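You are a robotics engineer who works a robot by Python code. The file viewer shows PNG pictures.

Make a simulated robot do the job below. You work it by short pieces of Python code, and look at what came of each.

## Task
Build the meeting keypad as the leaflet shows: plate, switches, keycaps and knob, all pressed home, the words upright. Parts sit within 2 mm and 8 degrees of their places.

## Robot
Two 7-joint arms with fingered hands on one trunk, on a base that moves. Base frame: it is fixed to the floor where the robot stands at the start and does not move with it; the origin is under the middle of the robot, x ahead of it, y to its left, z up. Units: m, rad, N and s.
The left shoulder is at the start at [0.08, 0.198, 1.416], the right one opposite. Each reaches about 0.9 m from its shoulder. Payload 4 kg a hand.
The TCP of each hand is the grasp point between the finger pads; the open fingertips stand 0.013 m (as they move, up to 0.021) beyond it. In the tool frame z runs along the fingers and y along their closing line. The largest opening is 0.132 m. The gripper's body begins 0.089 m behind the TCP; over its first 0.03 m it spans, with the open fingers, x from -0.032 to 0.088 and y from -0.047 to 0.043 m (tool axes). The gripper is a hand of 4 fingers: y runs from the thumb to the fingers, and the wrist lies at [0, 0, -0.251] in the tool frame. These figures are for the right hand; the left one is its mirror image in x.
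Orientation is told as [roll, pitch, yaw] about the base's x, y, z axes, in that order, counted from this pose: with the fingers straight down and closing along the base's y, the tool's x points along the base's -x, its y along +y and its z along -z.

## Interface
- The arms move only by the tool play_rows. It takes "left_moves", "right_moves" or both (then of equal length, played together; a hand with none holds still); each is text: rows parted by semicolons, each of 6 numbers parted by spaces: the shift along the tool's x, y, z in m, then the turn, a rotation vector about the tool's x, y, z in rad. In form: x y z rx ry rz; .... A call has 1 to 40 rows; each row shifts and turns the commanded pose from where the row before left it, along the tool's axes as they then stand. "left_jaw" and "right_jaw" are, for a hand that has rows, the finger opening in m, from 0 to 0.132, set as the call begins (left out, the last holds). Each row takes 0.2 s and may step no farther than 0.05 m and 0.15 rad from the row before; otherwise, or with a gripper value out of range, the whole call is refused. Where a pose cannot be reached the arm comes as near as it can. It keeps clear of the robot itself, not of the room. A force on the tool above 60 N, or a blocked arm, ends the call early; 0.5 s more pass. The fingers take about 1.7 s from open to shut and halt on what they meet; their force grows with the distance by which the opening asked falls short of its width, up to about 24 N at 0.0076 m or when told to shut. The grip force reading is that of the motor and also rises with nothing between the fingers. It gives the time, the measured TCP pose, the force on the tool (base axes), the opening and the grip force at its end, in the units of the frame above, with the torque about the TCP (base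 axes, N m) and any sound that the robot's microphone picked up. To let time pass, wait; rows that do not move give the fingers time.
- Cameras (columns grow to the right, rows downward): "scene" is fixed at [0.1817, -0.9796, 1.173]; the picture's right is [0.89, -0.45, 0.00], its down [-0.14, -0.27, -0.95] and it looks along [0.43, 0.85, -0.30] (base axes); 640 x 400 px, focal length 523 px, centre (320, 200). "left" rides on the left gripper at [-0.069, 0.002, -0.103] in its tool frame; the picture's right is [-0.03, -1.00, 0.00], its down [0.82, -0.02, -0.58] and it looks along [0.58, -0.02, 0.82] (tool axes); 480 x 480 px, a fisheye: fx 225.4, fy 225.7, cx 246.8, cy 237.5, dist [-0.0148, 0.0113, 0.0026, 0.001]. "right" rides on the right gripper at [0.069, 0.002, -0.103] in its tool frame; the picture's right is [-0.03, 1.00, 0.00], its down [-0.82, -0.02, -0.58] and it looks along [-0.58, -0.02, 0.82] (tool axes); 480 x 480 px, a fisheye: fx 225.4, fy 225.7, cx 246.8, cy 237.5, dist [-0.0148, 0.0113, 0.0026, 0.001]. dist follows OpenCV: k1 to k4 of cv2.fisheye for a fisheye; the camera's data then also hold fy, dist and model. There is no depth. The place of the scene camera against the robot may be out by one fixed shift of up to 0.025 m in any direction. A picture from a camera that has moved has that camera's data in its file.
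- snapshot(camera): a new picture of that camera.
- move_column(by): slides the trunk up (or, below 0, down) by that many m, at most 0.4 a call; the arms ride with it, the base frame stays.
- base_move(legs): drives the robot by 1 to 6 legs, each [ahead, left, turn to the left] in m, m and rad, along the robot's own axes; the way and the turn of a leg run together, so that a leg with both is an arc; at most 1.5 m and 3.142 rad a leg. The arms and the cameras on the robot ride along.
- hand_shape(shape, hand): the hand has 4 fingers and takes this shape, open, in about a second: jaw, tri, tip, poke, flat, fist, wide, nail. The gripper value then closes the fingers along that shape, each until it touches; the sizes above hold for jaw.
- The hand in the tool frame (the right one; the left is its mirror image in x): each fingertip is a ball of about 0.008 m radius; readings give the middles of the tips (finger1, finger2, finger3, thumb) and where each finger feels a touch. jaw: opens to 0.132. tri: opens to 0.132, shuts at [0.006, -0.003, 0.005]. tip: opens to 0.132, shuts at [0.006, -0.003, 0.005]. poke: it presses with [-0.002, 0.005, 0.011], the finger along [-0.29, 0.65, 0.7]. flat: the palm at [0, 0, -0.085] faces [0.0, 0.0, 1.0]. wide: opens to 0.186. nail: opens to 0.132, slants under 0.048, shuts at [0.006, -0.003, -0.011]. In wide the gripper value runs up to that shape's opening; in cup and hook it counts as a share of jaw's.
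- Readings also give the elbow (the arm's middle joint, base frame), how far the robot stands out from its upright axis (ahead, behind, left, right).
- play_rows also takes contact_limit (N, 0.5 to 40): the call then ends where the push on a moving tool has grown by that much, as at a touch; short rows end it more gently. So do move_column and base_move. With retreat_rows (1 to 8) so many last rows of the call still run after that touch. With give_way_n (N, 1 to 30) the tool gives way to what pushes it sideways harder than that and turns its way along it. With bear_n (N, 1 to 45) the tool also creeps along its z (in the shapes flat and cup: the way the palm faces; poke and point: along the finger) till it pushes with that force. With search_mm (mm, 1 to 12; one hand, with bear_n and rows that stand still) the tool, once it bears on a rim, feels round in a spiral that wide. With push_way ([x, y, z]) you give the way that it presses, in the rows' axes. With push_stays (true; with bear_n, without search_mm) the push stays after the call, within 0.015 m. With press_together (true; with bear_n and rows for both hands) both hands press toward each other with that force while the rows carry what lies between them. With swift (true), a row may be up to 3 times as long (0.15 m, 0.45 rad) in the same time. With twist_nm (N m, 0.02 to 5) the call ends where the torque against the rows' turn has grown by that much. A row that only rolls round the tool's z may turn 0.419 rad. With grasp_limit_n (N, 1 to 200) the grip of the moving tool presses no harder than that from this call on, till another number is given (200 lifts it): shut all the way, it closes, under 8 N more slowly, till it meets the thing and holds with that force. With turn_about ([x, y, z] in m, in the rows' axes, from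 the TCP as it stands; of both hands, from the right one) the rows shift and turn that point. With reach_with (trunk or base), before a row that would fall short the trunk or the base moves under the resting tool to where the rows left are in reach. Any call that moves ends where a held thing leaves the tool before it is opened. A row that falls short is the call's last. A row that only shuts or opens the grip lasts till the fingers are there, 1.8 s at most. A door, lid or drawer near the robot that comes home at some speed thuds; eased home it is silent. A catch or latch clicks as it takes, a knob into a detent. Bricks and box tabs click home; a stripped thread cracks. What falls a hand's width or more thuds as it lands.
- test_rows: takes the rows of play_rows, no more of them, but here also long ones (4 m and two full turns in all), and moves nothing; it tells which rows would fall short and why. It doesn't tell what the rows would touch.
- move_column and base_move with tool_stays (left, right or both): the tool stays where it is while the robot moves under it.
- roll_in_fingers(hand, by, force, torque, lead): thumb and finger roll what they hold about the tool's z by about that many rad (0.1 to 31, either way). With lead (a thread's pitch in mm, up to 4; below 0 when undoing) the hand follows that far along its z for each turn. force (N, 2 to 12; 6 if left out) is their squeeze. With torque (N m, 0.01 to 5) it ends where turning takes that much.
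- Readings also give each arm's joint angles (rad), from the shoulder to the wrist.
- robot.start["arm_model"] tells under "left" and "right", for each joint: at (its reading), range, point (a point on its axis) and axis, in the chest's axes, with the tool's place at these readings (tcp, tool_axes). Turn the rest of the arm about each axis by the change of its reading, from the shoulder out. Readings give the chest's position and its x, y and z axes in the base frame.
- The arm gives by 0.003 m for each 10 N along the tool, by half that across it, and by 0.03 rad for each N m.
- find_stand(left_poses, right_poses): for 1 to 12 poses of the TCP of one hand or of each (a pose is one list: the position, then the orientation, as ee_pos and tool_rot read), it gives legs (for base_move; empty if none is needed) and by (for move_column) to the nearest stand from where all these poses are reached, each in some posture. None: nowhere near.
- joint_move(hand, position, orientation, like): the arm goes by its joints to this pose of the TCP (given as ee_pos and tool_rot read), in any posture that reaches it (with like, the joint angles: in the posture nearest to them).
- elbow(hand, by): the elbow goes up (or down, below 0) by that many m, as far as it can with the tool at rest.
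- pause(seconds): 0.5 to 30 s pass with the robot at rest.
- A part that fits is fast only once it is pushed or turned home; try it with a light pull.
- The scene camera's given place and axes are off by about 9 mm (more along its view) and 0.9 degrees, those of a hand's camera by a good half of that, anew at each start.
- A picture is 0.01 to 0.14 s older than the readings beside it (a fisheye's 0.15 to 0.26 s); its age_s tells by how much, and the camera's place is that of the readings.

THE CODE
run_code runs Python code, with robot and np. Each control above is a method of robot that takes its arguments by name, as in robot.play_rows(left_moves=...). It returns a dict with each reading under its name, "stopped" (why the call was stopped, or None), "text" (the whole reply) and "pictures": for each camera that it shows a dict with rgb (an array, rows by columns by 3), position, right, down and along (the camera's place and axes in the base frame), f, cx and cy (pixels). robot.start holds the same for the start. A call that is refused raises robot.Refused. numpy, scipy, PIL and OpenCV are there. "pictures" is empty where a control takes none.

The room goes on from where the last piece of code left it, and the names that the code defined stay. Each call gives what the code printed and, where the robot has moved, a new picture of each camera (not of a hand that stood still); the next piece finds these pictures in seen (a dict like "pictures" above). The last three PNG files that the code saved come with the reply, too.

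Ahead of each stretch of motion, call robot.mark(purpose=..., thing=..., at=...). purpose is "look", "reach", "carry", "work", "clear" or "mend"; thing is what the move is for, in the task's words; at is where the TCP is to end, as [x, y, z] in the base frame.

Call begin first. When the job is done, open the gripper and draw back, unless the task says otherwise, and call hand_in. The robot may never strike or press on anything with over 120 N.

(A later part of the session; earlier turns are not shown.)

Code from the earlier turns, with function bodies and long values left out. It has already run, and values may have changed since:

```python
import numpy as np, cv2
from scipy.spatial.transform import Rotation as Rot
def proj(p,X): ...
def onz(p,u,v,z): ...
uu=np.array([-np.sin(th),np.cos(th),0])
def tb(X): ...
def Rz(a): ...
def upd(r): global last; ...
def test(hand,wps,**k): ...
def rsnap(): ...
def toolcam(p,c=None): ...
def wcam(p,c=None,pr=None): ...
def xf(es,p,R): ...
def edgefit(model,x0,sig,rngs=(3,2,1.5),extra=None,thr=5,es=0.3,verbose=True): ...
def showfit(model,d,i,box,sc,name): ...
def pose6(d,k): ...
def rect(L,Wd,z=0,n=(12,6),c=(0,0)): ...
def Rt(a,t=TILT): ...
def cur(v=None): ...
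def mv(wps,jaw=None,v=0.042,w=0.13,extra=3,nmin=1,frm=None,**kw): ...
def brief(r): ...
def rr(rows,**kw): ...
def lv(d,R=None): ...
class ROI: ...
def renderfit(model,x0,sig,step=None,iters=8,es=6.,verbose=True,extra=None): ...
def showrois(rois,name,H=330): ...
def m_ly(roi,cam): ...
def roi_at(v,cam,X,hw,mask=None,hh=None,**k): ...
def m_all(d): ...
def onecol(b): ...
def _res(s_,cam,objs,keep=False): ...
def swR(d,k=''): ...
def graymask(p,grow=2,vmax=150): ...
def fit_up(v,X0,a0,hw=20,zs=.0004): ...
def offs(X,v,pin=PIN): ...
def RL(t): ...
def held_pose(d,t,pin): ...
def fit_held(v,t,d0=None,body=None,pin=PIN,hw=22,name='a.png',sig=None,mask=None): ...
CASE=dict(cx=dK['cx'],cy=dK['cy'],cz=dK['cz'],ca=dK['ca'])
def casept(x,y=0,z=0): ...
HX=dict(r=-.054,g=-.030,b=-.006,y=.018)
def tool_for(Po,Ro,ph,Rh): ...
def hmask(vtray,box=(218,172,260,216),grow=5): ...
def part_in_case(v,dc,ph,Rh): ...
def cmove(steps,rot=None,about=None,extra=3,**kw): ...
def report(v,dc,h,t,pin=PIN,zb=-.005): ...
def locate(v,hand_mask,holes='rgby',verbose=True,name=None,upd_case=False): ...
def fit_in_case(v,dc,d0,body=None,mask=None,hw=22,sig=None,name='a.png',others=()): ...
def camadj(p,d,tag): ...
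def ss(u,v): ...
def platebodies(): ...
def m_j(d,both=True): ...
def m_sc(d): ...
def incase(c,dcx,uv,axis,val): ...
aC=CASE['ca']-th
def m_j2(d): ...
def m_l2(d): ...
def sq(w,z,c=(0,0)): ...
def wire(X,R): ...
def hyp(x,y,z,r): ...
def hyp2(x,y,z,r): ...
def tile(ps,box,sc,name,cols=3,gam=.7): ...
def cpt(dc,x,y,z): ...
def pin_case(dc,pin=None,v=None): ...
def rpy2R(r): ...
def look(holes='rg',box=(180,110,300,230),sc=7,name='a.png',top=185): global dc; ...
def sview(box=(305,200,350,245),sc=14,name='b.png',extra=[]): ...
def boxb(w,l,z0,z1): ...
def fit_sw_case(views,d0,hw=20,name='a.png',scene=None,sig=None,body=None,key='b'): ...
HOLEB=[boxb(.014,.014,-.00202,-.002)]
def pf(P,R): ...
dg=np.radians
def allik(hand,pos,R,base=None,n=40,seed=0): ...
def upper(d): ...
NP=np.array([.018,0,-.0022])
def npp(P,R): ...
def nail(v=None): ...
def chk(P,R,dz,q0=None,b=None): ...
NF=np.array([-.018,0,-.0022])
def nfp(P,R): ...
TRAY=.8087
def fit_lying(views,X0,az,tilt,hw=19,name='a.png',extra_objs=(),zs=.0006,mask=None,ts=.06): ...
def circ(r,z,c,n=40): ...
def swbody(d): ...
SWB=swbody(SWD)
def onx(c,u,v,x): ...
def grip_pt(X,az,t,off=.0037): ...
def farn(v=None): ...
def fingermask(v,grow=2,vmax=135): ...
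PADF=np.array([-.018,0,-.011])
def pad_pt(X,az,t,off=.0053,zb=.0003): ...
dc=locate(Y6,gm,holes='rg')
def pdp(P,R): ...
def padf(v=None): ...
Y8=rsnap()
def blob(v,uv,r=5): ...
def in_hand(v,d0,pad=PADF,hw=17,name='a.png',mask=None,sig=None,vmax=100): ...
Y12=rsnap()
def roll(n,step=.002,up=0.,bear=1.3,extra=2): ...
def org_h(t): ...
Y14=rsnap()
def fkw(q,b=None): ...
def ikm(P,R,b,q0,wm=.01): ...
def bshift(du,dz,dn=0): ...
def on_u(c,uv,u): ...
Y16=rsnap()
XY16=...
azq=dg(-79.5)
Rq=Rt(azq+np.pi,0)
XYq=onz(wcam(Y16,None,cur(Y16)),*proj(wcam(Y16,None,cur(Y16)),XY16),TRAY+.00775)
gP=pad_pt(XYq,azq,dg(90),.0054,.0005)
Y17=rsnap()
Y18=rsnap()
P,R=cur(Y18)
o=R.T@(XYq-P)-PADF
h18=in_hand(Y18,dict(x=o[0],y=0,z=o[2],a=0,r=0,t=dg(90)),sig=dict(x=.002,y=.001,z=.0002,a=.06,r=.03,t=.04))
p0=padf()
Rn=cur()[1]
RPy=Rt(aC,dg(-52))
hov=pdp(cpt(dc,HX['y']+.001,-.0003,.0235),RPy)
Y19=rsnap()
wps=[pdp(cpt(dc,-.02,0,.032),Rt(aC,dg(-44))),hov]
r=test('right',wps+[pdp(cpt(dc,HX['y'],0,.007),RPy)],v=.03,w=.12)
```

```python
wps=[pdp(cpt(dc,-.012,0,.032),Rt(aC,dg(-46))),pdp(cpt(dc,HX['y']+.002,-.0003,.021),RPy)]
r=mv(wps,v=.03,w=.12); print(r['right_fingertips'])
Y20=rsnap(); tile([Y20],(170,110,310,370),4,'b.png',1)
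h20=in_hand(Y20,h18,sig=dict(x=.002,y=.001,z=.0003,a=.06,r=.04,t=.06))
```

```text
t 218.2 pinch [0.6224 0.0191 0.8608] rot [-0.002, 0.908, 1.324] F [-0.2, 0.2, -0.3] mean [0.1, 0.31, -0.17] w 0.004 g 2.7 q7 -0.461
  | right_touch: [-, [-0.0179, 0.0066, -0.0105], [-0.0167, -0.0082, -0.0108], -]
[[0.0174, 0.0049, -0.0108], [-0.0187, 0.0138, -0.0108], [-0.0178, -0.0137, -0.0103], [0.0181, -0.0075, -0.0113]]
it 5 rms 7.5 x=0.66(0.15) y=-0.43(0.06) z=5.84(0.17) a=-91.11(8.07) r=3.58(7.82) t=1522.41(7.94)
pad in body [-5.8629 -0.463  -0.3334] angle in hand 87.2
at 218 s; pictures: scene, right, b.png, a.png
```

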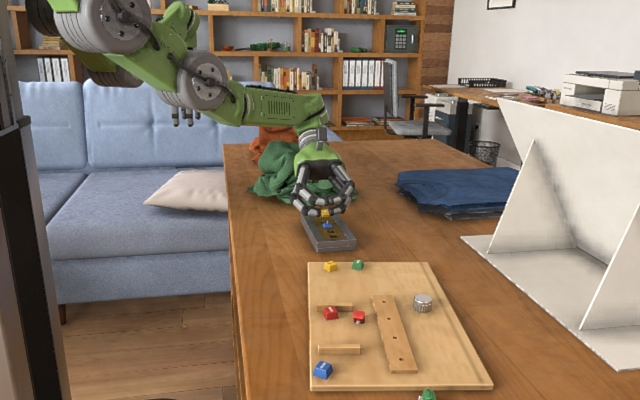

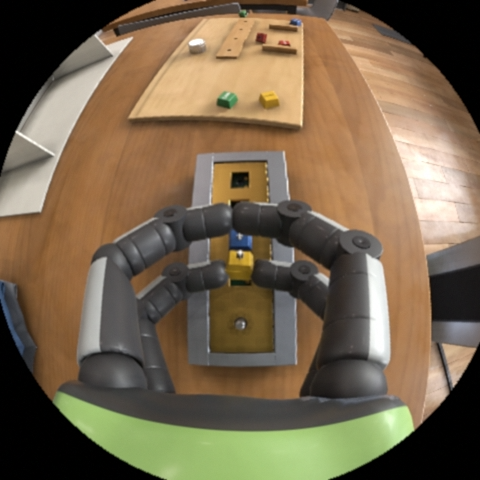

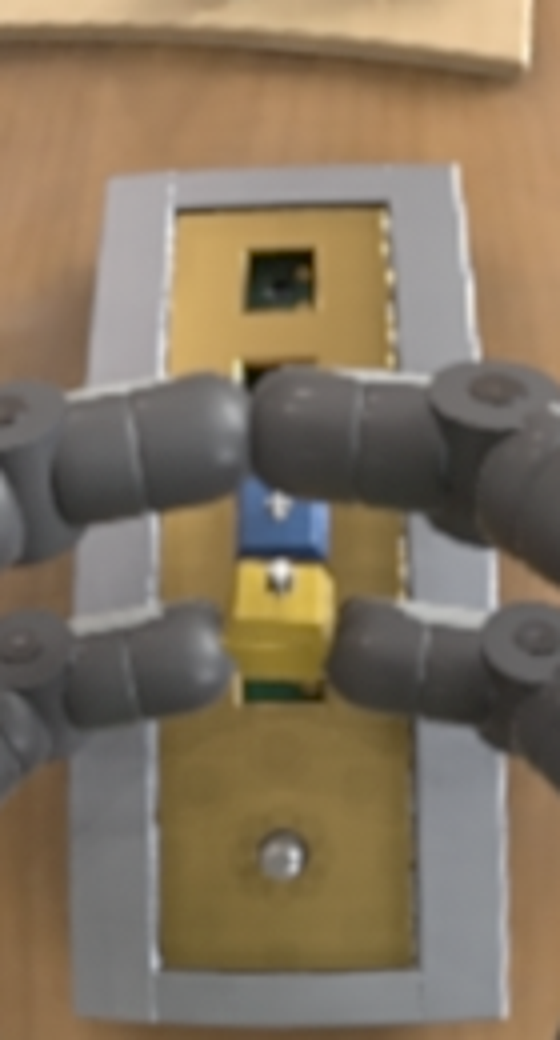

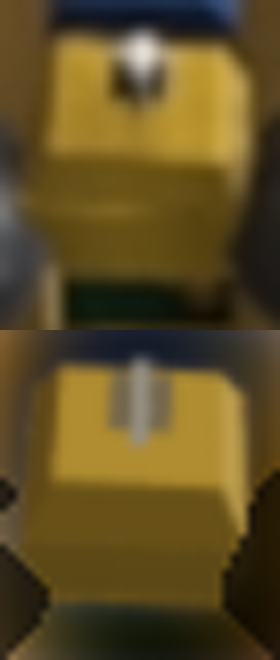

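```python
def locate2(v,mask,holes='r',verbose=True,name=None,q=(.0005,-.0004)):
    P,R=cur(v); c=wcam(v,None,(P,R)); p0,R0_=pose6(dc,'c'); camx=(R0_.T@(c['position']-p0))
    o=rect(.160,.072,n=(40,10)); i=rect(.141,.043,n=(24,10)); es=[o['pY'],o['mY'],i['mX']]+([i['pX']] if camx[0]>-.02 else [])
    e2=[]
    for k in holes:
        h=rect(.014,.014,-.002,n=(4,5),c=(HX[k],0)); e2+=[h['mX'] if camx[0]<HX[k] else h['pX'],h['pY'],h['mY']]
    def keep(ess):
        out=[]
        for Pn,T in ess:
            uv=proj(c,Pn@R0_.T+p0).round().astype(int); ok=(uv>4).all(1)&(uv<475).all(1)&(np.hypot(*(uv-[247,238]).T)<240); uv=np.clip(uv,0,479); ok&=mask[uv[:,1],uv[:,0]]
            if ok.any(): out.append((Pn[ok],T[ok]))
        return out
    es,e2=keep(es),keep(e2)
    def model(d): return [(c,xf(es+xf(e2,np.array([d['qx'],d['qy'],0]),np.eye(3)),*pose6(d,'c')))]
    d=edgefit(model,dict(cx=p0[0],cy=p0[1],cz=p0[2],ca=dc['ca'],cr=0,cp=0,qx=q[0],qy=q[1]),dict(cx=.003,cy=.003,cz=.002,ca=.01,cr=.003,cp=.003,qx=.0002,qy=.0002),rngs=(4,2.5,2,1.5),verbose=verbose)
    if name: showfit(model,d,0,(150,120,330,390),4,name)
    return d
gm=graymask(Y20,4,vmax=112); gm[:198]=True; gm[296:385,183:302]=True
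dc=locate2(Y20,gm,name='b.png'); print(pin_case(dc,PADF,Y20))
UPB=SWB[2:6]
def held_over(v,dcx,d0,key,seated,pad=PADF,hw=17,name='a.png',sig=None,vmax=100):
    P,R=cur(v); c=toolcam(v); Lr=np.diag([1.,-1,-1]); p,Rq=pose6(dcx,'c'); pt=R.T@(p-P); Rtq=R.T@Rq
    def pose_(d): return pad+np.array([d['x'],d['y'],d['z']]),Lr@Rz(d['a'])@Rot.from_rotvec([d['r'],0,0]).as_matrix()@Rot.from_rotvec([0,d['t'],0]).as_matrix()
    bg=[(HOLEB,pt+Rtq@[HX[k]+dcx['qx'],dcx['qy'],0],Rtq) for k in 'rgby' if k not in seated and abs(HX[k]-HX[key])<.03]+[(UPB,pt+Rtq@[HX[k]+dcx['qx'],dcx['qy'],-.00135],Rtq) for k in seated if abs(HX[k]-HX[key])<.03]
    uv=proj(c,pose_(d0)[0]); mask=graymask(v,1,vmax=vmax)|(np.abs(np.arange(480)[None]-uv[0])<9)&(np.abs(np.arange(480)[:,None]-uv[1])<22)
    roi=roi_at(v,c,pose_(d0)[0],hw,mask,blur=.62,hh=hw+4)
    d=renderfit(lambda d:[(roi,c,[(SWB,*pose_(d))]+bg)],{k:d0[k] for k in 'xyzart'},sig or dict(x=.002,y=.001,z=.0003,a=.06,r=.04,t=.06),iters=12)
    showrois([roi],name); X,Rr=pose_(d); d['X']=X; d['R']=Rr; print('pad in body',Rr.T@(pad-X)*1e3,'angle in hand %.1f'%np.degrees(d['t'])); return d
def sw_report(v,dcx,h,key):
    X,Rr=part_in_case(v,dcx,h['X'],h['R']); X=X-[HX[key]+dcx['qx'],dcx['qy'],-.002]
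    ax=Rr[:,2]; yy=Rr[:,1]*np.sign(Rr[1,1]); f=np.cross(yy,ax); f=-f*np.sign(f[0])
    pts={'origin':X,'lowedge':X+f*.00625-ax*.00575,'band':X+f*.00775-ax*.00065,'highedge':X-f*.00625-ax*.00575}
    print({k:(p*1e3).round(2).tolist() for k,p in pts.items()},'lean %.1f yaw %.1f roll %.1f'%(np.degrees(np.arccos(ax[2])),np.degrees(np.arctan2(-yy[0],yy[1])),np.degrees(np.arcsin(yy[2])))); return X,Rr
h20=held_over(Y20,dc,h18,'y','b'); sw_report(Y20,dc,h20,'y')
h19=in_hand(Y19,h18,sig=dict(x=.002,y=.001,z=.0003,a=.06,r=.04,t=.06),name='c.png'); sw_report(Y20,dc,h19,'y'); sw_report(Y20,dc,h18,'y')
```

```text
n 74 of 75 rms px 0.19 cx=607.68(0.05) cy=-137.90(0.08) cz=821.84(0.10) ca=1320.81(0.74) cr=0.74(2.90) cp=-0.56(1.93) qx=0.38(0.13) qy=-0.57(0.11)
[18.9523  0.4236 20.4535]
it 2 rms 6.6 x=-0.12(0.16) y=-0.03(0.06) z=6.14(0.18) a=-31.49(8.80) r=-24.02(8.44) t=1573.47(11.87)
pad in body [-6.1337 -0.1688  0.1006] angle in hand 90.2
{'origin': [-4.2, 0.94, 18.59], 'lowedge': [-5.56, 0.9, 10.21], 'band': [-9.89, 1.08, 13.29], 'highedge': [4.27, 0.65, 17.93]} lean 38.2 yaw -1.9 roll -0.6
it 3 rms 5.1 x=-0.29(0.18) y=0.06(0.07) z=6.41(0.19) a=-32.97(9.94) r=-7.85(9.70) t=1571.52(11.44)
pad in body [-6.4087  0.0213  0.2821] angle in hand 90.0
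{'origin': [-4.3, 1.03, 18.28], 'lowedge': [-5.69, 0.88, 9.91], 'band': [-10.01, 1.04, 13.0], 'highedge': [4.16, 0.83, 17.6]} lean 38.0 yaw -1.3 roll -1.3
{'origin': [-3.8, 1.24, 18.12], 'lowedge': [-5.06, 1.41, 9.72], 'band': [-9.43, 1.48, 12.76], 'highedge': [4.67, 1.03, 17.55]} lean 38.8 yaw -1.5 roll 0.9
at 218 s; pictures: b.png, a.png, c.png
```

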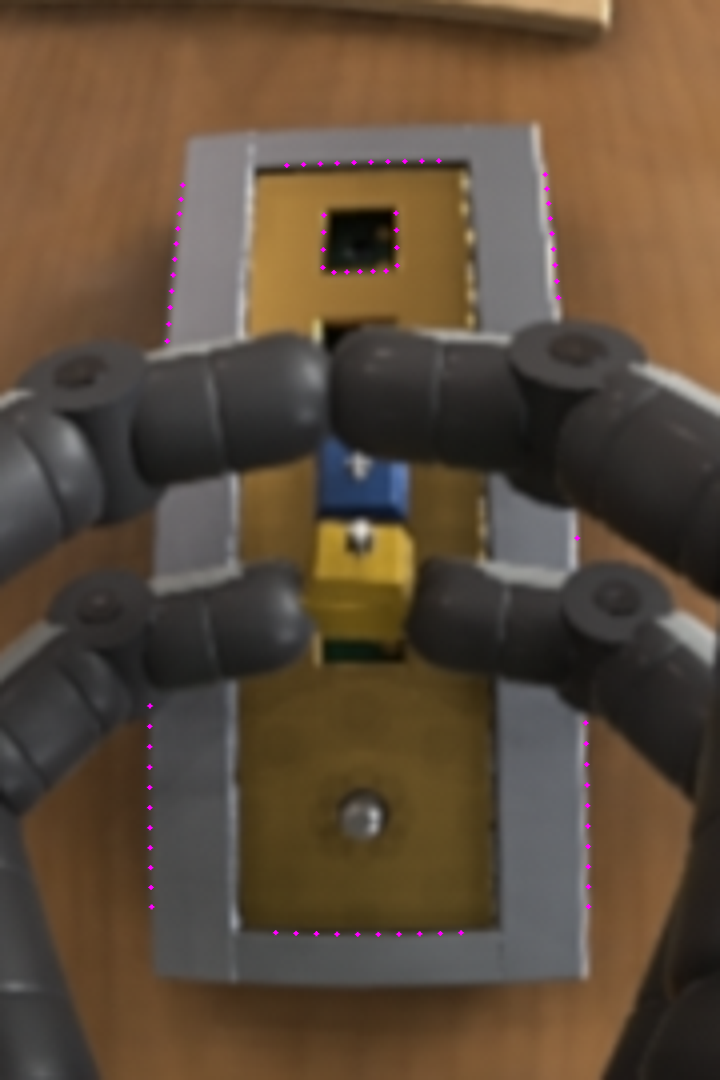

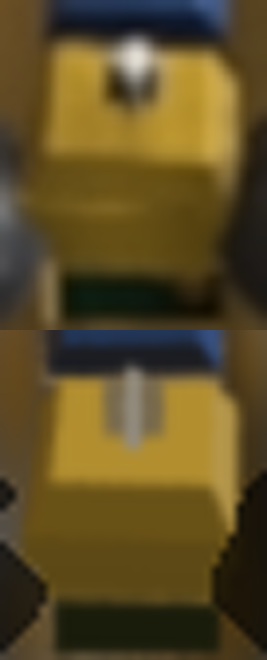

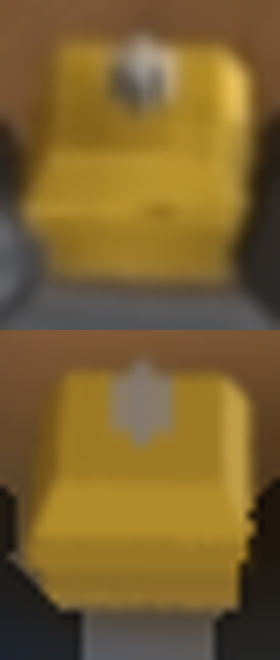

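```python
robot.mark(purpose='carry',thing='yellow switch',at=list(map(float,cur()[0]-[0,0,.012])))
r=cmove([[.0008,-.0005,-.003],[.0007,-.0004,-.003],[0,0,-.0025]],rot=[0,0,dg(2.2)],about=PADF,extra=3)
def lookh(key,seated,h0,holes='r',name='a.png'):
    global dc
    v=rsnap(); gm=graymask(v,4,vmax=112); gm[:198]=True; gm[300:385,186:300]=True
    dc=locate2(v,gm,holes=holes); print('pad',pin_case(dc,PADF,v)); h=held_over(v,dc,h0,key,seated,name=name); sw_report(v,dc,h,key); return v,h
Y21,h21=lookh('y','b',h20); tile([Y21],(205,225,275,305),10,'b.png',1)
```

```text
t 219.5 pinch [0.6244 0.0224 0.8536] rot [0.0, 0.909, 1.363] F [0.1, -0.4, -0.1] mean [-0.04, 0.09, -0.2] w 0.004 g 2.7 q7 -0.426
  | right_touch: [-, [-0.0176, 0.0066, -0.0105], [-0.0177, -0.0074, -0.0107], -]
n 66 of 67 rms px 0.19 cx=607.25(0.05) cy=-137.44(0.09) cz=822.15(0.14) ca=1318.86(1.00) cr=0.37(2.89) cp=-1.02(2.81) qx=0.35(0.13) qy=-0.51(0.10)
pad [21.748  -0.9106 12.8396]
it 4 rms 6.0 x=0.40(0.16) y=-0.19(0.06) z=5.99(0.19) a=-67.70(8.38) r=-1.90(7.83) t=1533.16(9.39)
pad in body [-6.0003 -0.2253 -0.1558] angle in hand 87.8
{'origin': [-1.56, -0.8, 11.47], 'lowedge': [-3.26, -1.23, 3.17], 'band': [-7.46, -1.07, 6.42], 'highedge': [6.88, -0.85, 10.47]} lean 35.9 yaw 0.0 roll -3.0
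at 220 s; pictures: scene, right, a.png, b.png
```

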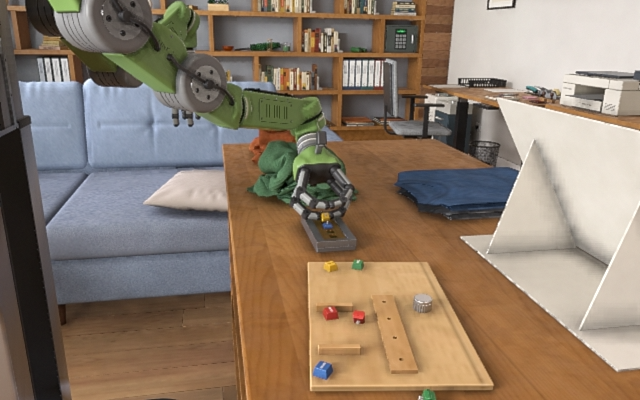

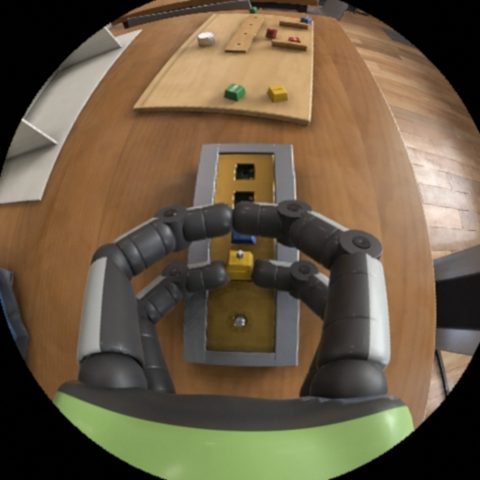

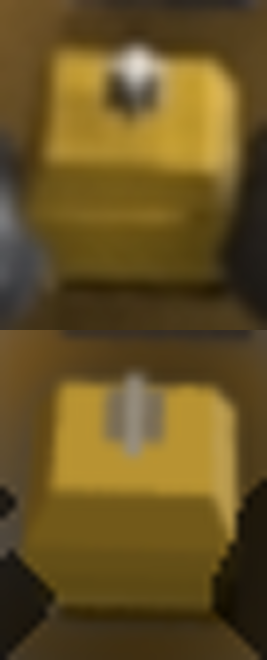

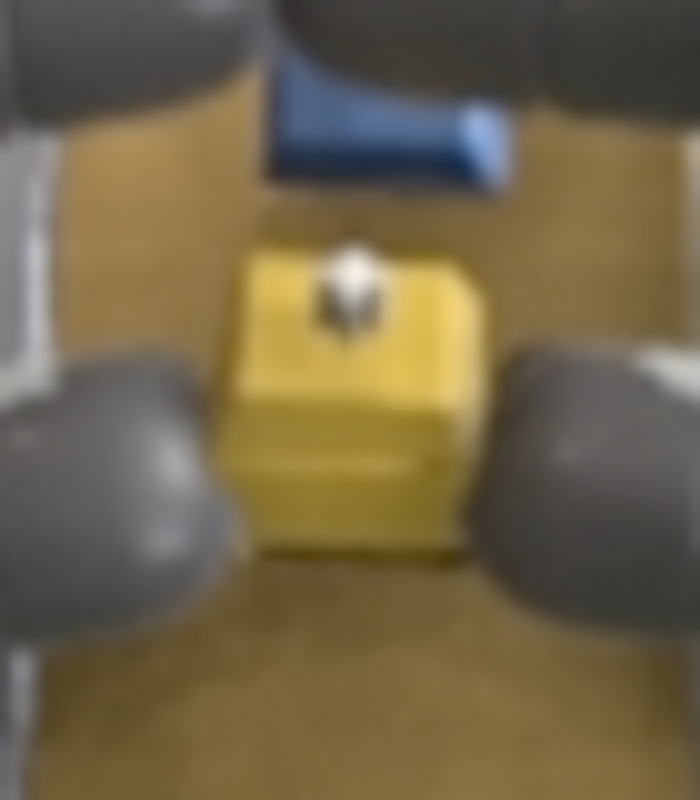

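```python
r=cmove([[-.0007,.0006,-.001],[-.0004,.0003,-.001]]+[[0,0,-.0008]]*5,extra=2,contact_limit=1.0)
if r['stopped']: r=upd(robot.pause(seconds=.5)); brief(r)
Y22,h22=lookh('y','b',h20); tile([Y22],(205,225,275,305),10,'b.png',1)
```

```text
t 221.5 pinch [0.624  0.0218 0.8479] rot [0.002, 0.909, 1.363] F [0.3, -0.4, -0.5] mean None w 0.0039 g 2.7 q7 -0.403
  | right_touch: [-, [-0.0175, 0.0063, -0.0114], [-0.0167, -0.0075, -0.0114], -]
  | stopped in row 8 (right hand): the force on the tool changed by as much as was asked; the commanded pose now lies on the row's line, as far along as the tool got
t 222.0 pinch [0.6239 0.0218 0.848 ] rot [0.002, 0.909, 1.363] F [-0.1, 0.0, 0.3] mean [0.05, -0.1, -0.01] w 0.0039 g 2.6 q7 -0.403
  | right_touch: [-, [-0.0173, 0.0062, -0.011], [-0.017, -0.008, -0.0104], -]
n 66 of 67 rms px 0.21 cx=607.89(0.05) cy=-137.42(0.10) cz=821.25(0.14) ca=1316.47(0.98) cr=0.69(2.88) cp=-0.80(2.78) qx=0.50(0.13) qy=-0.54(0.11)
pad [21.0586  0.3001  8.2327]
it 4 rms 6.0 x=0.31(0.17) y=-0.08(0.06) z=5.97(0.19) a=-54.29(8.94) r=5.74(9.10) t=1545.89(9.66)
pad in body [-5.9765 -0.0656 -0.1542] angle in hand 88.6
{'origin': [-2.33, 0.54, 6.81], 'lowedge': [-3.93, 0.13, -1.52], 'band': [-8.17, 0.21, 1.68], 'highedge': [6.11, 0.63, 5.91]} lean 36.6 yaw 0.9 roll -2.6
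at 222 s; pictures: scene, right, a.png, b.png
```

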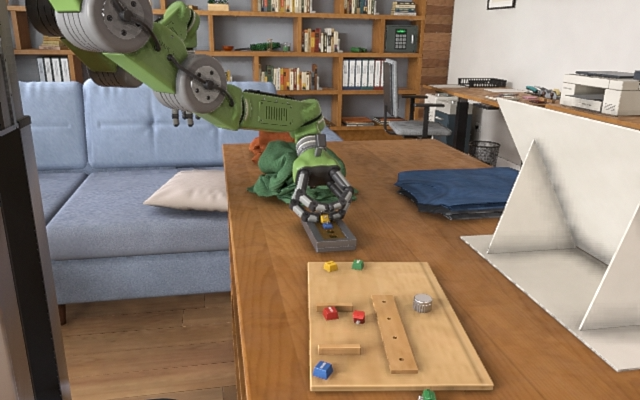

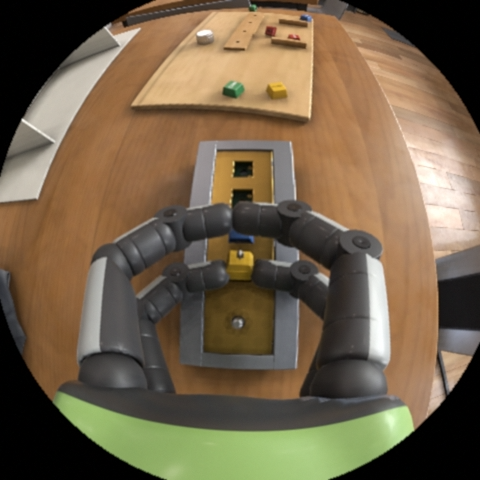

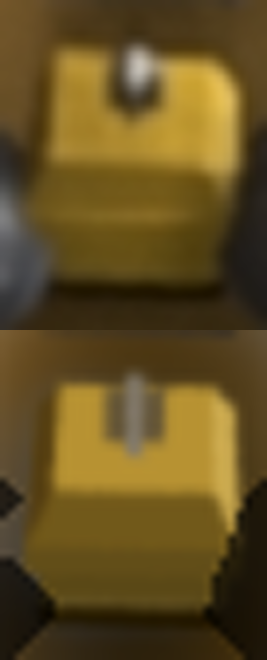

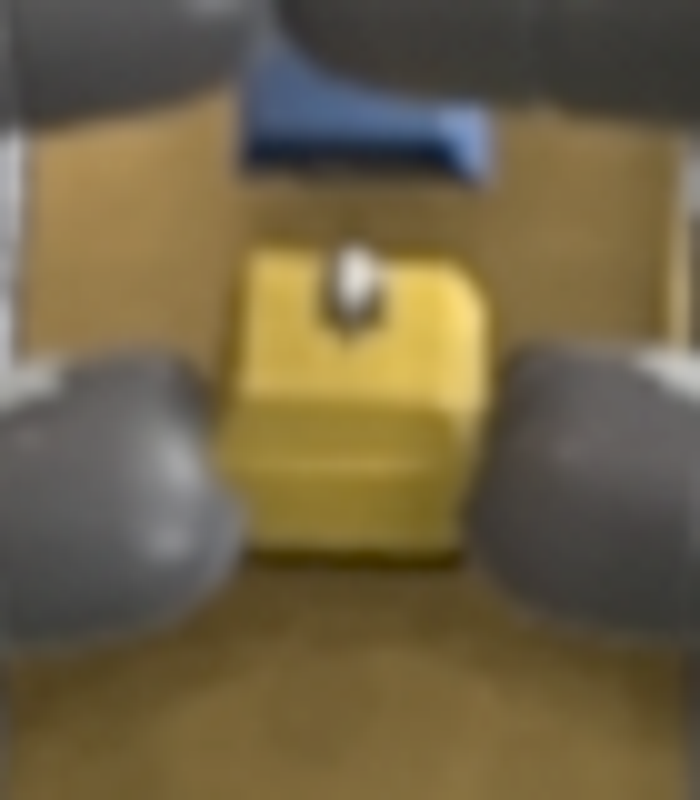

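```python
robot.mark(purpose='clear',thing='yellow switch',at=list(map(float,cur()[0])))
r=rr([lv([0,0,.0003])]+[[0,0,0]]*3,right_jaw=.019); print(r['right_fingertips'])
Y23=rsnap(); tile([Y22,Y23],(205,225,275,305),9,'b.png',2)
cs_=sview(box=(303,198,350,243),name='c.png')
```

```text
t 223.7 pinch [0.6234 0.0212 0.8483] rot [0.001, 0.908, 1.365] F [0.6, 0.2, 2.2] mean [0.81, -0.33, 1.58] w 0.019 g 0.0 q7 -0.407
  | right_touch: [-, [-0.0236, 0.0202, -0.006], [-0.0233, -0.0221, -0.0072], -]
[[0.0181, 0.0168, -0.0106], [-0.0176, 0.0184, -0.0106], [-0.0183, -0.0184, -0.0113], [0.0175, -0.0177, -0.0107]]
at 224 s; pictures: scene, right, b.png, c.png
```

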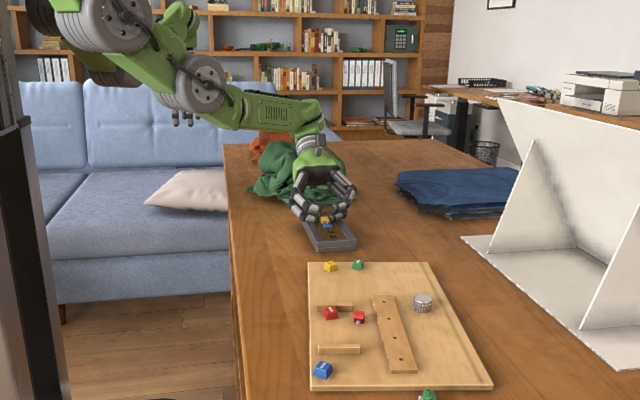

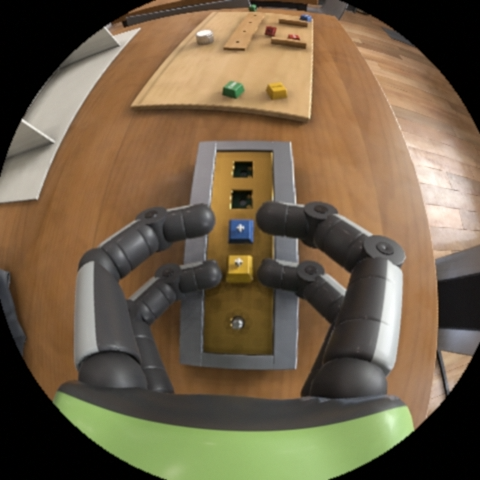

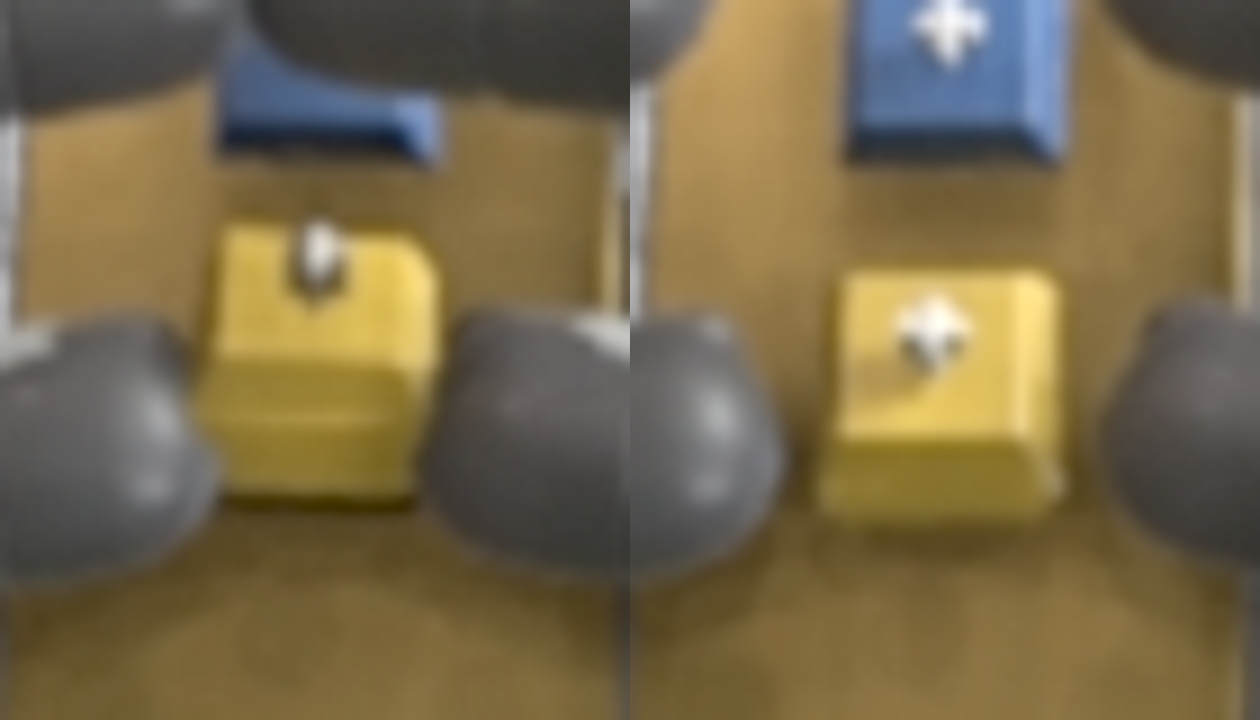

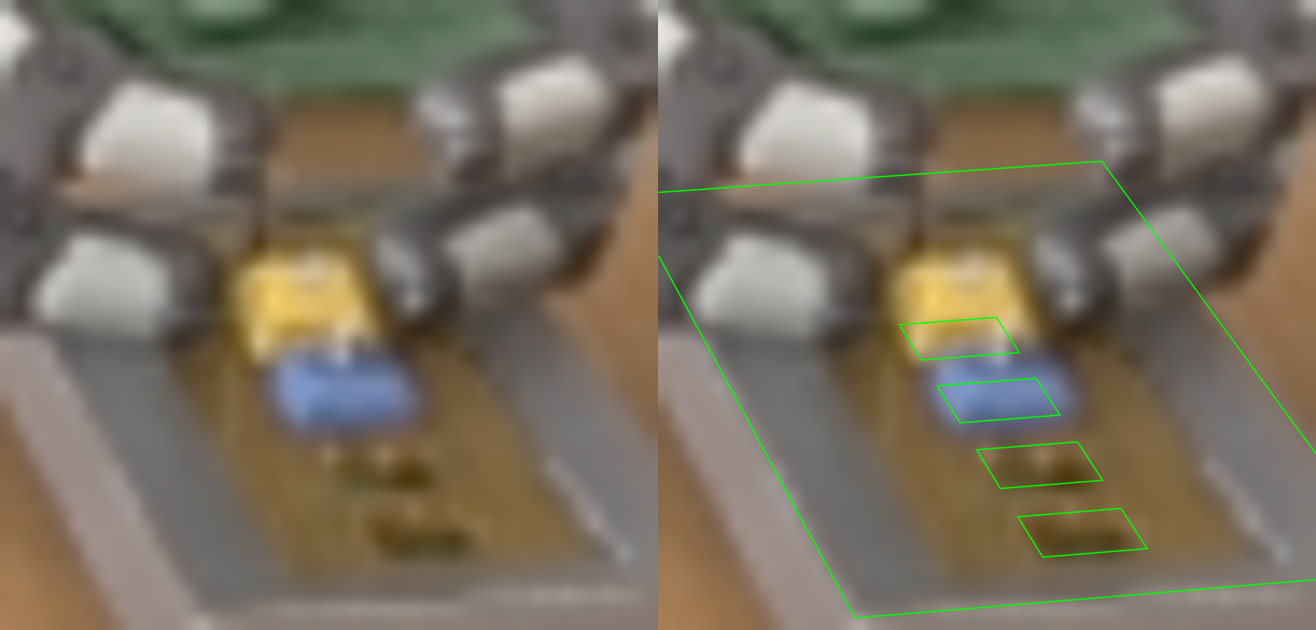

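```python
gm=graymask(Y23,4,vmax=112); gm[:198]=True; gm[300:385,186:300]=True
dc=locate2(Y23,gm,holes='rg'); print(pin_case(dc,PADF,Y23))
def sw_free(views,d0,key,seated,hw=19,name='a.png',sig=None,scene=None):
    items=[]
    for v,dcx in views:
        c=wcam(v,None,cur(v)); p,Rq=pose6(dcx,'c'); o=p+Rq@[HX[key]+dcx['qx'],dcx['qy'],-.002]; uv=proj(c,o+[0,0,d0['z']])
        mask=graymask(v,1,vmax=100)|(np.abs(np.arange(480)[None]-uv[0])<9)&(np.abs(np.arange(480)[:,None]-uv[1])<14)
        items.append((roi_at(v,c,o+[0,0,d0['z']],hw,mask,blur=.62),c,o,Rq))
    if scene is not None:
        p,Rq=pose6(CASE,'c'); o=p+Rq@[HX[key]+.0005,-.0004,-.002]; uv=proj(scene,o+[0,0,d0['z']]); items.append((ROI(scene,(uv[0]-6,uv[1]-7,uv[0]+7,uv[1]+7),None,blur=.8),scene,o,Rq))
    def pose_(d): return np.array([d['x'],d['y'],d['z']]),Rz(d['a'])@Rot.from_rotvec([d['r'],d['t'],0]).as_matrix()
    def model(d):
        X,Rl=pose_(d); out=[]
        for roi,c,o,Rq in items:
            bg=[(HOLEB,o+Rq@[HX[k]-HX[key],0,.002],Rq) for k in 'rgby' if k not in seated and abs(HX[k]-HX[key])<.03]+[(UPB,o+Rq@[HX[k]-HX[key],0,.00065],Rq) for k in seated if abs(HX[k]-HX[key])<.03]
            out.append((roi,c,[(SWB,o+Rq@X,Rq@Rl)]+bg))
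        return out
    d=renderfit(model,{k:d0[k] for k in 'xyzart'},sig or dict(x=.002,y=.001,z=.001,a=.05,r=.08,t=.2),iters=12); showrois([i[0] for i in items],name)
    X,Rl=pose_(d); P_=lambda a,b: ((X+Rl@np.array([a,0,b])*1e-3)*1e3).round(1).tolist()
    print('low',P_(-6.25,-5.75),'high',P_(6.25,-5.75),'band',P_(-7.75,-.65),'top',P_(0,5.8),'stem',P_(0,10),'deg a,r,t',np.degrees([d['a'],d['r'],d['t']]).round(1)); return d
d23=sw_free([(Y23,dc)],dict(x=-.001,y=0,z=.004,a=0,r=0,t=-dg(20)),'y','b',scene=cs_)
```

```text
n 77 of 78 rms px 0.22 cx=607.44(0.05) cy=-137.69(0.09) cz=820.96(0.13) ca=1318.40(0.93) cr=0.11(2.87) cp=0.14(2.64) qx=0.35(0.12) qy=-0.49(0.09)
[20.7773  0.4352  8.7898]
it 4 rms 5.9 x=-1.11(0.08) y=0.12(0.06) z=3.86(0.19) a=9.65(6.87) r=36.52(8.89) t=-250.76(10.51)
low [-5.7, 0.3, -3.3] high [6.4, 0.4, -0.2] band [-8.5, 0.1, 1.3] top [-2.5, -0.1, 9.5] stem [-3.6, -0.3, 13.5] deg a,r,t [  0.6   2.1 -14.4]
at 224 s; pictures: a.png
```

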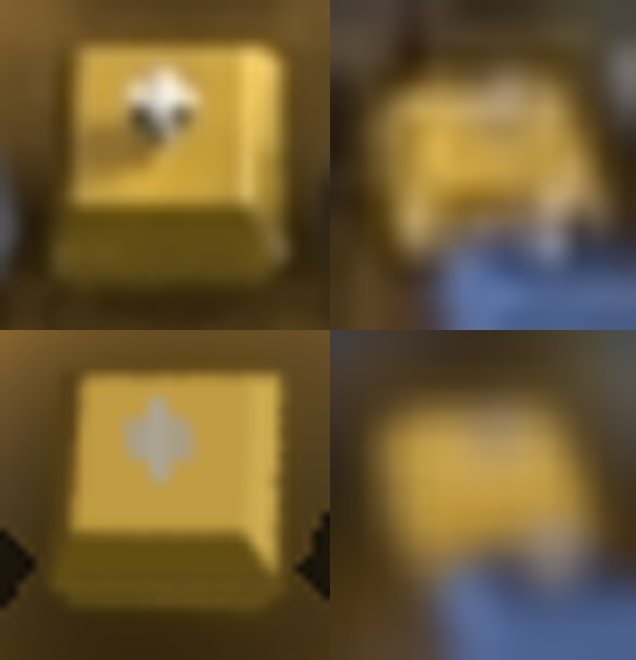

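```python
def hole(key,x=0,y=0,z=0): return cpt(dc,HX[key]+dc['qx']+x,dc['qy']+y,z)
p0=padf(); Rn=cur()[1]; RV0=Rt(aC,0)
tgt=nfp(hole('y',-.002,0,.0150),RV0)
robot.mark(purpose='work',thing='yellow switch',at=list(map(float,tgt[0])))
r=mv([pdp(p0+[0,0,.008],Rn),pdp(p0+[0,0,.017],Rt(aC,dg(-42)))],v=.008,extra=0)
r=mv([nfp(hole('y',-.002,0,.018),Rt(aC,dg(-10))),tgt],jaw=.001,w=.13); print(r['right_fingertips'])
Y24=rsnap(); gm=graymask(Y24,4,vmax=112); gm[:198]=True; gm[290:385,196:290]=True
dc=locate2(Y24,gm,holes='rg'); print(pin_case(dc,NF,Y24)); tile([Y24],(195,215,285,305),9,'a.png',1)
```

```text
t 225.6 pinch [0.6211 0.0173 0.8602] rot [0.006, 0.736, 1.326] F [-0.5, -0.8, 0.7] mean None w 0.0189 g 0.1 q7 -0.562
t 227.9 pinch [0.6243 0.0149 0.8287] rot [-0.006, 0.003, 1.325] F [-0.5, -0.2, -0.8] mean [-0.2, -0.17, -0.17] w 0.0001 g 2.7 q7 -0.593
[[0.0185, 0.0054, -0.011], [-0.0179, 0.006, -0.01], [-0.0184, -0.0061, -0.0099], [0.0176, -0.0071, -0.0111]]
n 68 of 68 rms px 0.15 cx=607.31(0.07) cy=-138.09(0.05) cz=822.73(0.15) ca=1323.83(1.32) cr=-0.22(2.97) cp=0.14(2.56) qx=0.52(0.07) qy=-0.31(0.06)
[16.2229 -1.6945 13.0712]
at 228 s; pictures: scene, right, a.png
```

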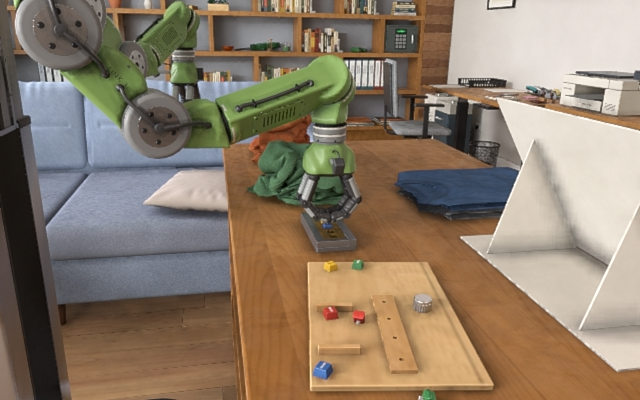

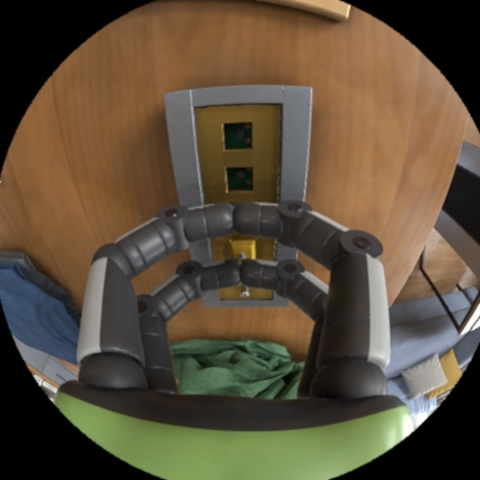

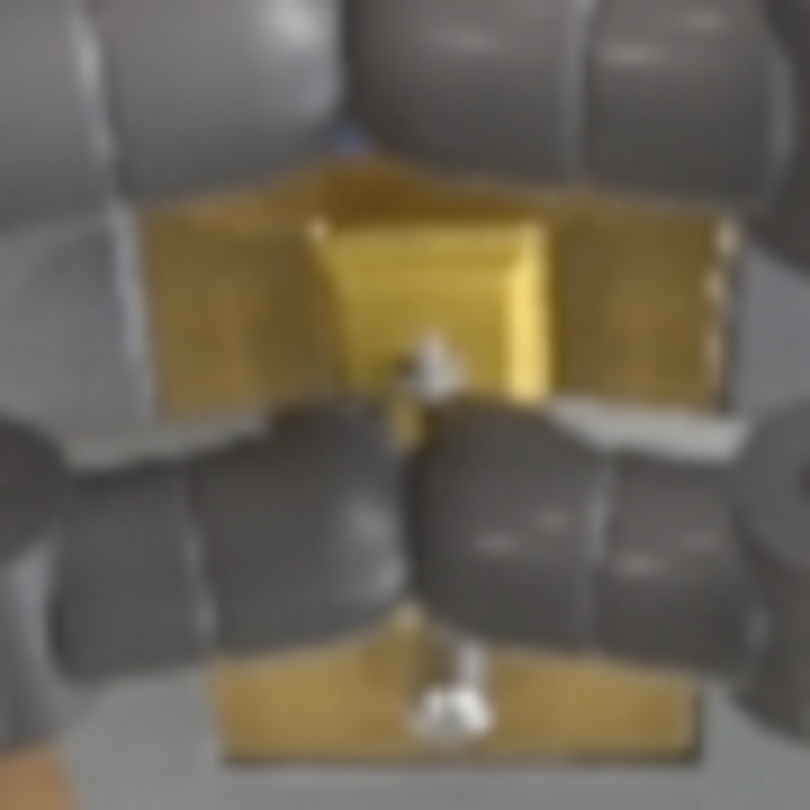

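```python
r=cmove([[.0003,.0008,0],[0,.0004,0]]+[[0,0,-.0009]]*7,about=NF,right_jaw=.0032,contact_limit=1.5,extra=0); print(r['right_fingertips'])
r=upd(robot.pause(seconds=.5))
Y25=rsnap(); gm=graymask(Y25,4,vmax=112); gm[:198]=True; gm[290:385,196:290]=True
dc=locate2(Y25,gm,holes='rg'); print(pin_case(dc,NF,Y25)); tile([Y24,Y25],(205,225,275,295),9,'a.png',2)
```

```text
t 230.9 pinch [0.6229 0.0151 0.8239] rot [-0.006, 0.003, 1.325] F [-0.7, -0.4, -0.4] mean None w 0.0032 g 0.1 q7 -0.579
  | stopped in row 9 (right hand): the force on the tool changed by as much as was asked; the commanded pose now lies on the row's line, as far along as the tool got
[[0.0183, 0.0095, -0.0109], [-0.0176, 0.0093, -0.0109], [-0.0183, -0.0091, -0.0114], [0.0185, -0.0091, -0.0109]]
n 68 of 68 rms px 0.18 cx=607.40(0.07) cy=-137.82(0.05) cz=822.78(0.14) ca=1320.54(1.30) cr=-0.69(2.97) cp=-1.48(2.48) qx=0.13(0.07) qy=-0.19(0.06)
[16.162  -0.0329  8.0463]
at 231 s; pictures: scene, right, a.png
```

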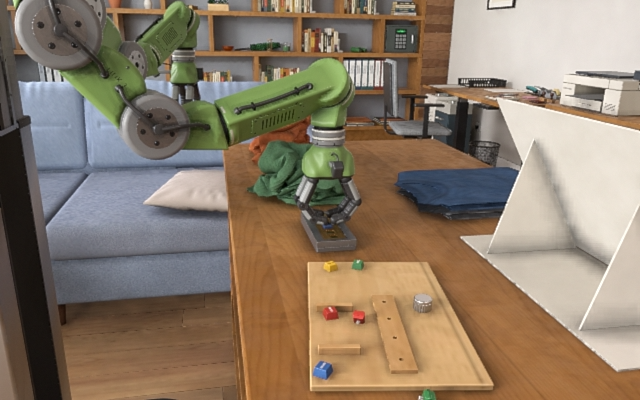

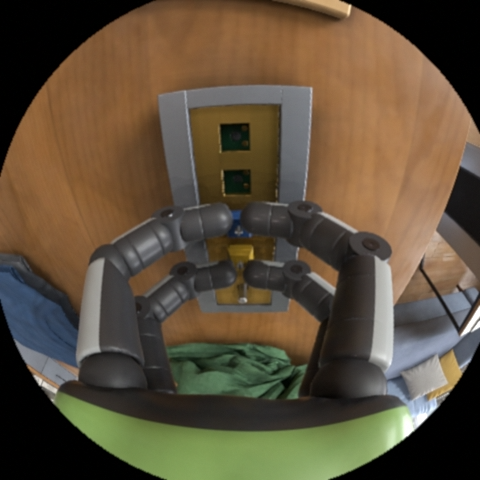

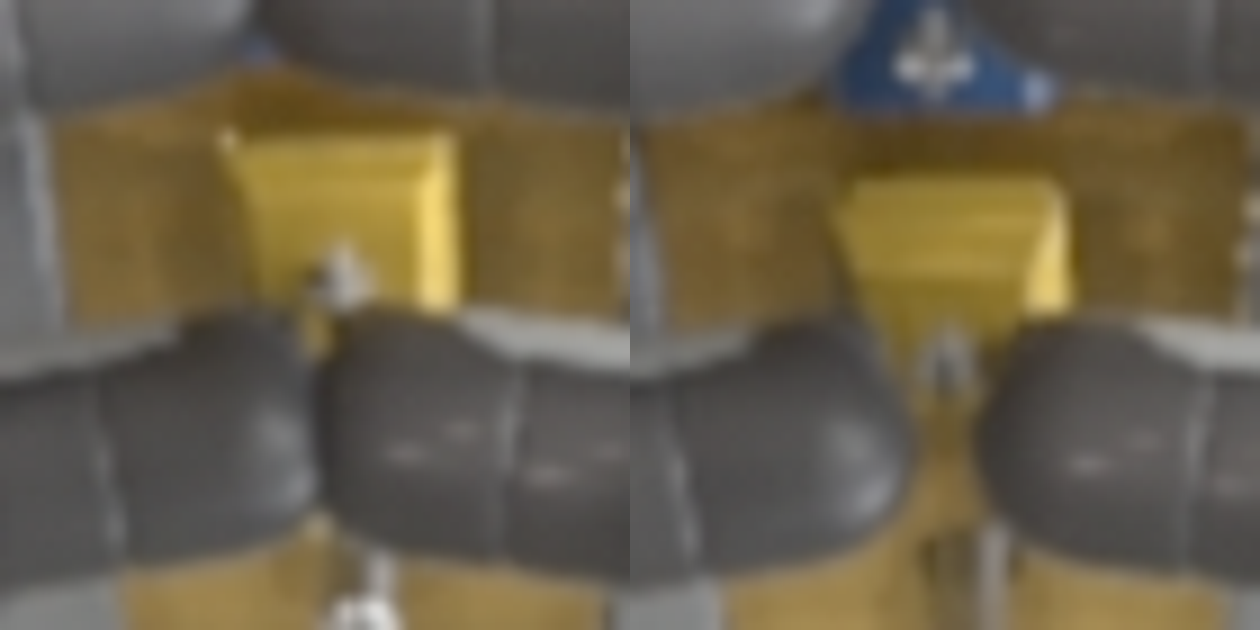

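```python
robot.mark(purpose='work',thing='yellow switch',at=list(map(float,nfp(hole('y',0,0,.0045),RV0)[0])))
r=rr([[-.0005,-.00005,0]]*4+[np.zeros(3)]*5,bear_n=16); print(r['right_fingertips'])
def look3(holes='rg',box=(205,225,275,295),sc=9):
    global dc
    v=rsnap(); gm=graymask(v,4,vmax=112); gm[:198]=True; gm[292:385,196:290]=True
    dc=locate2(v,gm,holes=holes); print('far nail',pin_case(dc,NF,v),'near nail',pin_case(dc,NP,v)); tile([v],box,sc,'a.png',1); return v
Y26=look3(); cs_=sview(box=(303,198,350,243),name='c.png')
```

```text
t 233.7 pinch [0.624  0.0172 0.8179] rot [-0.009, -0.008, 1.326] F [-5.5, -3.8, 16.7] mean [-4.67, -3.58, 16.05] w 0.0032 g 0.0 q7 -0.555
  | right_touch: [-, [-0.0161, 0.0059, -0.004], [-0.016, -0.0041, -0.004], -]
  | heard: snap
[[0.0183, 0.0095, -0.0109], [-0.0183, 0.0089, -0.0108], [-0.0183, -0.0091, -0.0114], [0.0185, -0.0091, -0.0109]]
n 66 of 66 rms px 0.17 cx=608.26(0.07) cy=-137.68(0.05) cz=822.71(0.14) ca=1322.93(1.29) cr=-0.68(2.96) cp=-1.98(2.47) qx=0.15(0.07) qy=-0.19(0.06)
far nail [17.8122 -0.6276  2.6828] near nail [-18.1866  -0.7399   2.4065]
at 234 s; pictures: scene, right, a.png, c.png
```

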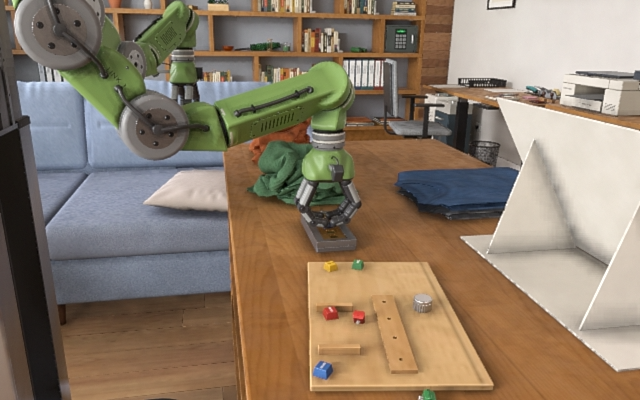

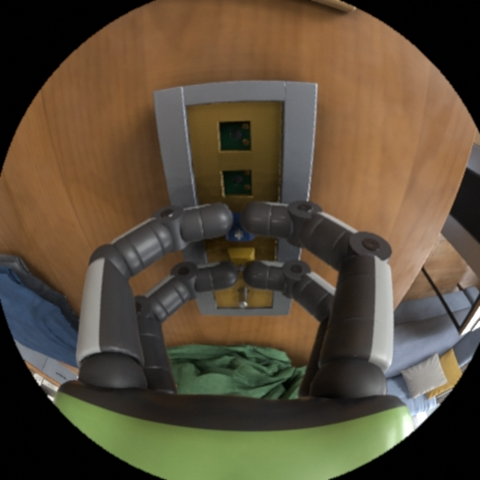

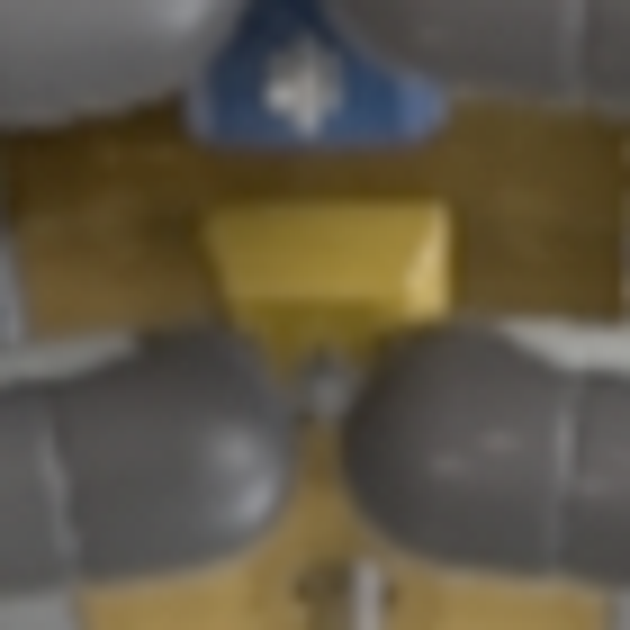

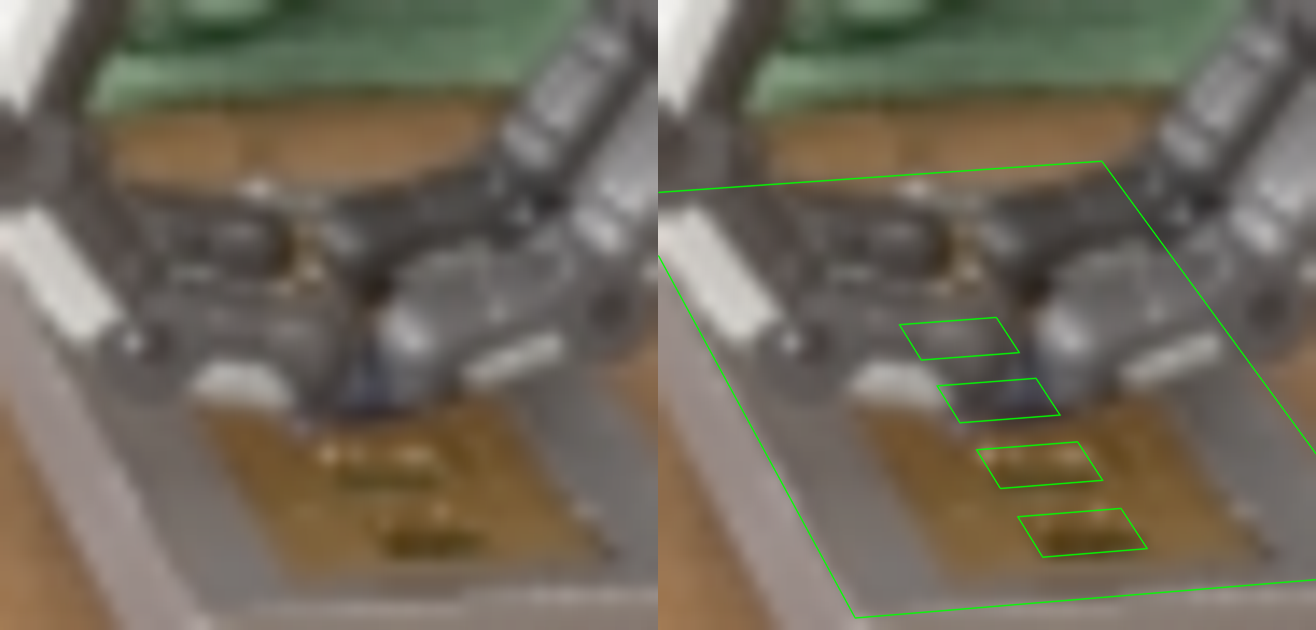

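```python
c8=wcam(Y8,None,cur(Y8)); X0=onz(c8,270.5,24.5,.803+.0076); print(tb(X0))
XG,azG,tG=fit_lying([Y8],X0,dg(170),dg(78),hw=12,zs=.0003,ts=.15,mask=np.ones((480,480),bool)&(np.arange(480)[:,None]<32)&(np.arange(480)[:,None]>16))
c14=wcam(Y14,None,cur(Y14)); X0=onz(c14,331,88,TRAY+.0078)
XR,azR,tR=fit_lying([Y14],X0,dg(-115),dg(120),hw=28,zs=.0003,ts=.15,mask=np.ones((480,480),bool),name='b.png')
c15=wcam(Y12,None,cur(Y12)); XR2,azR2,tR2=fit_lying([Y12],XR,azR,tR,hw=26,zs=.0003,ts=.15,mask=np.ones((480,480),bool),name='c.png')
```

```text
[ 0.6329 -0.4422  0.8106]
it 5 rms 3.5 x=487.56(0.13) y=-599.09(0.32) z=810.59(0.20) az=2918.49(22.84) t=1366.78(24.79)
at [ 0.6338 -0.4415  0.8106] az 167.2 tilt 78.3
it 3 rms 4.1 x=497.20(0.05) y=-444.63(0.03) z=815.94(0.09) az=-2005.34(3.59) t=1985.45(5.27)
at [ 0.6005 -0.2904  0.8159] az -114.9 tilt 113.8
it 3 rms 4.3 x=497.38(0.05) y=-444.61(0.03) z=815.43(0.09) az=-2000.85(3.16) t=1993.18(5.08)
at [ 0.6007 -0.2903  0.8154] az -114.6 tilt 114.2
at 234 s; pictures: a.png, b.png, c.png
```

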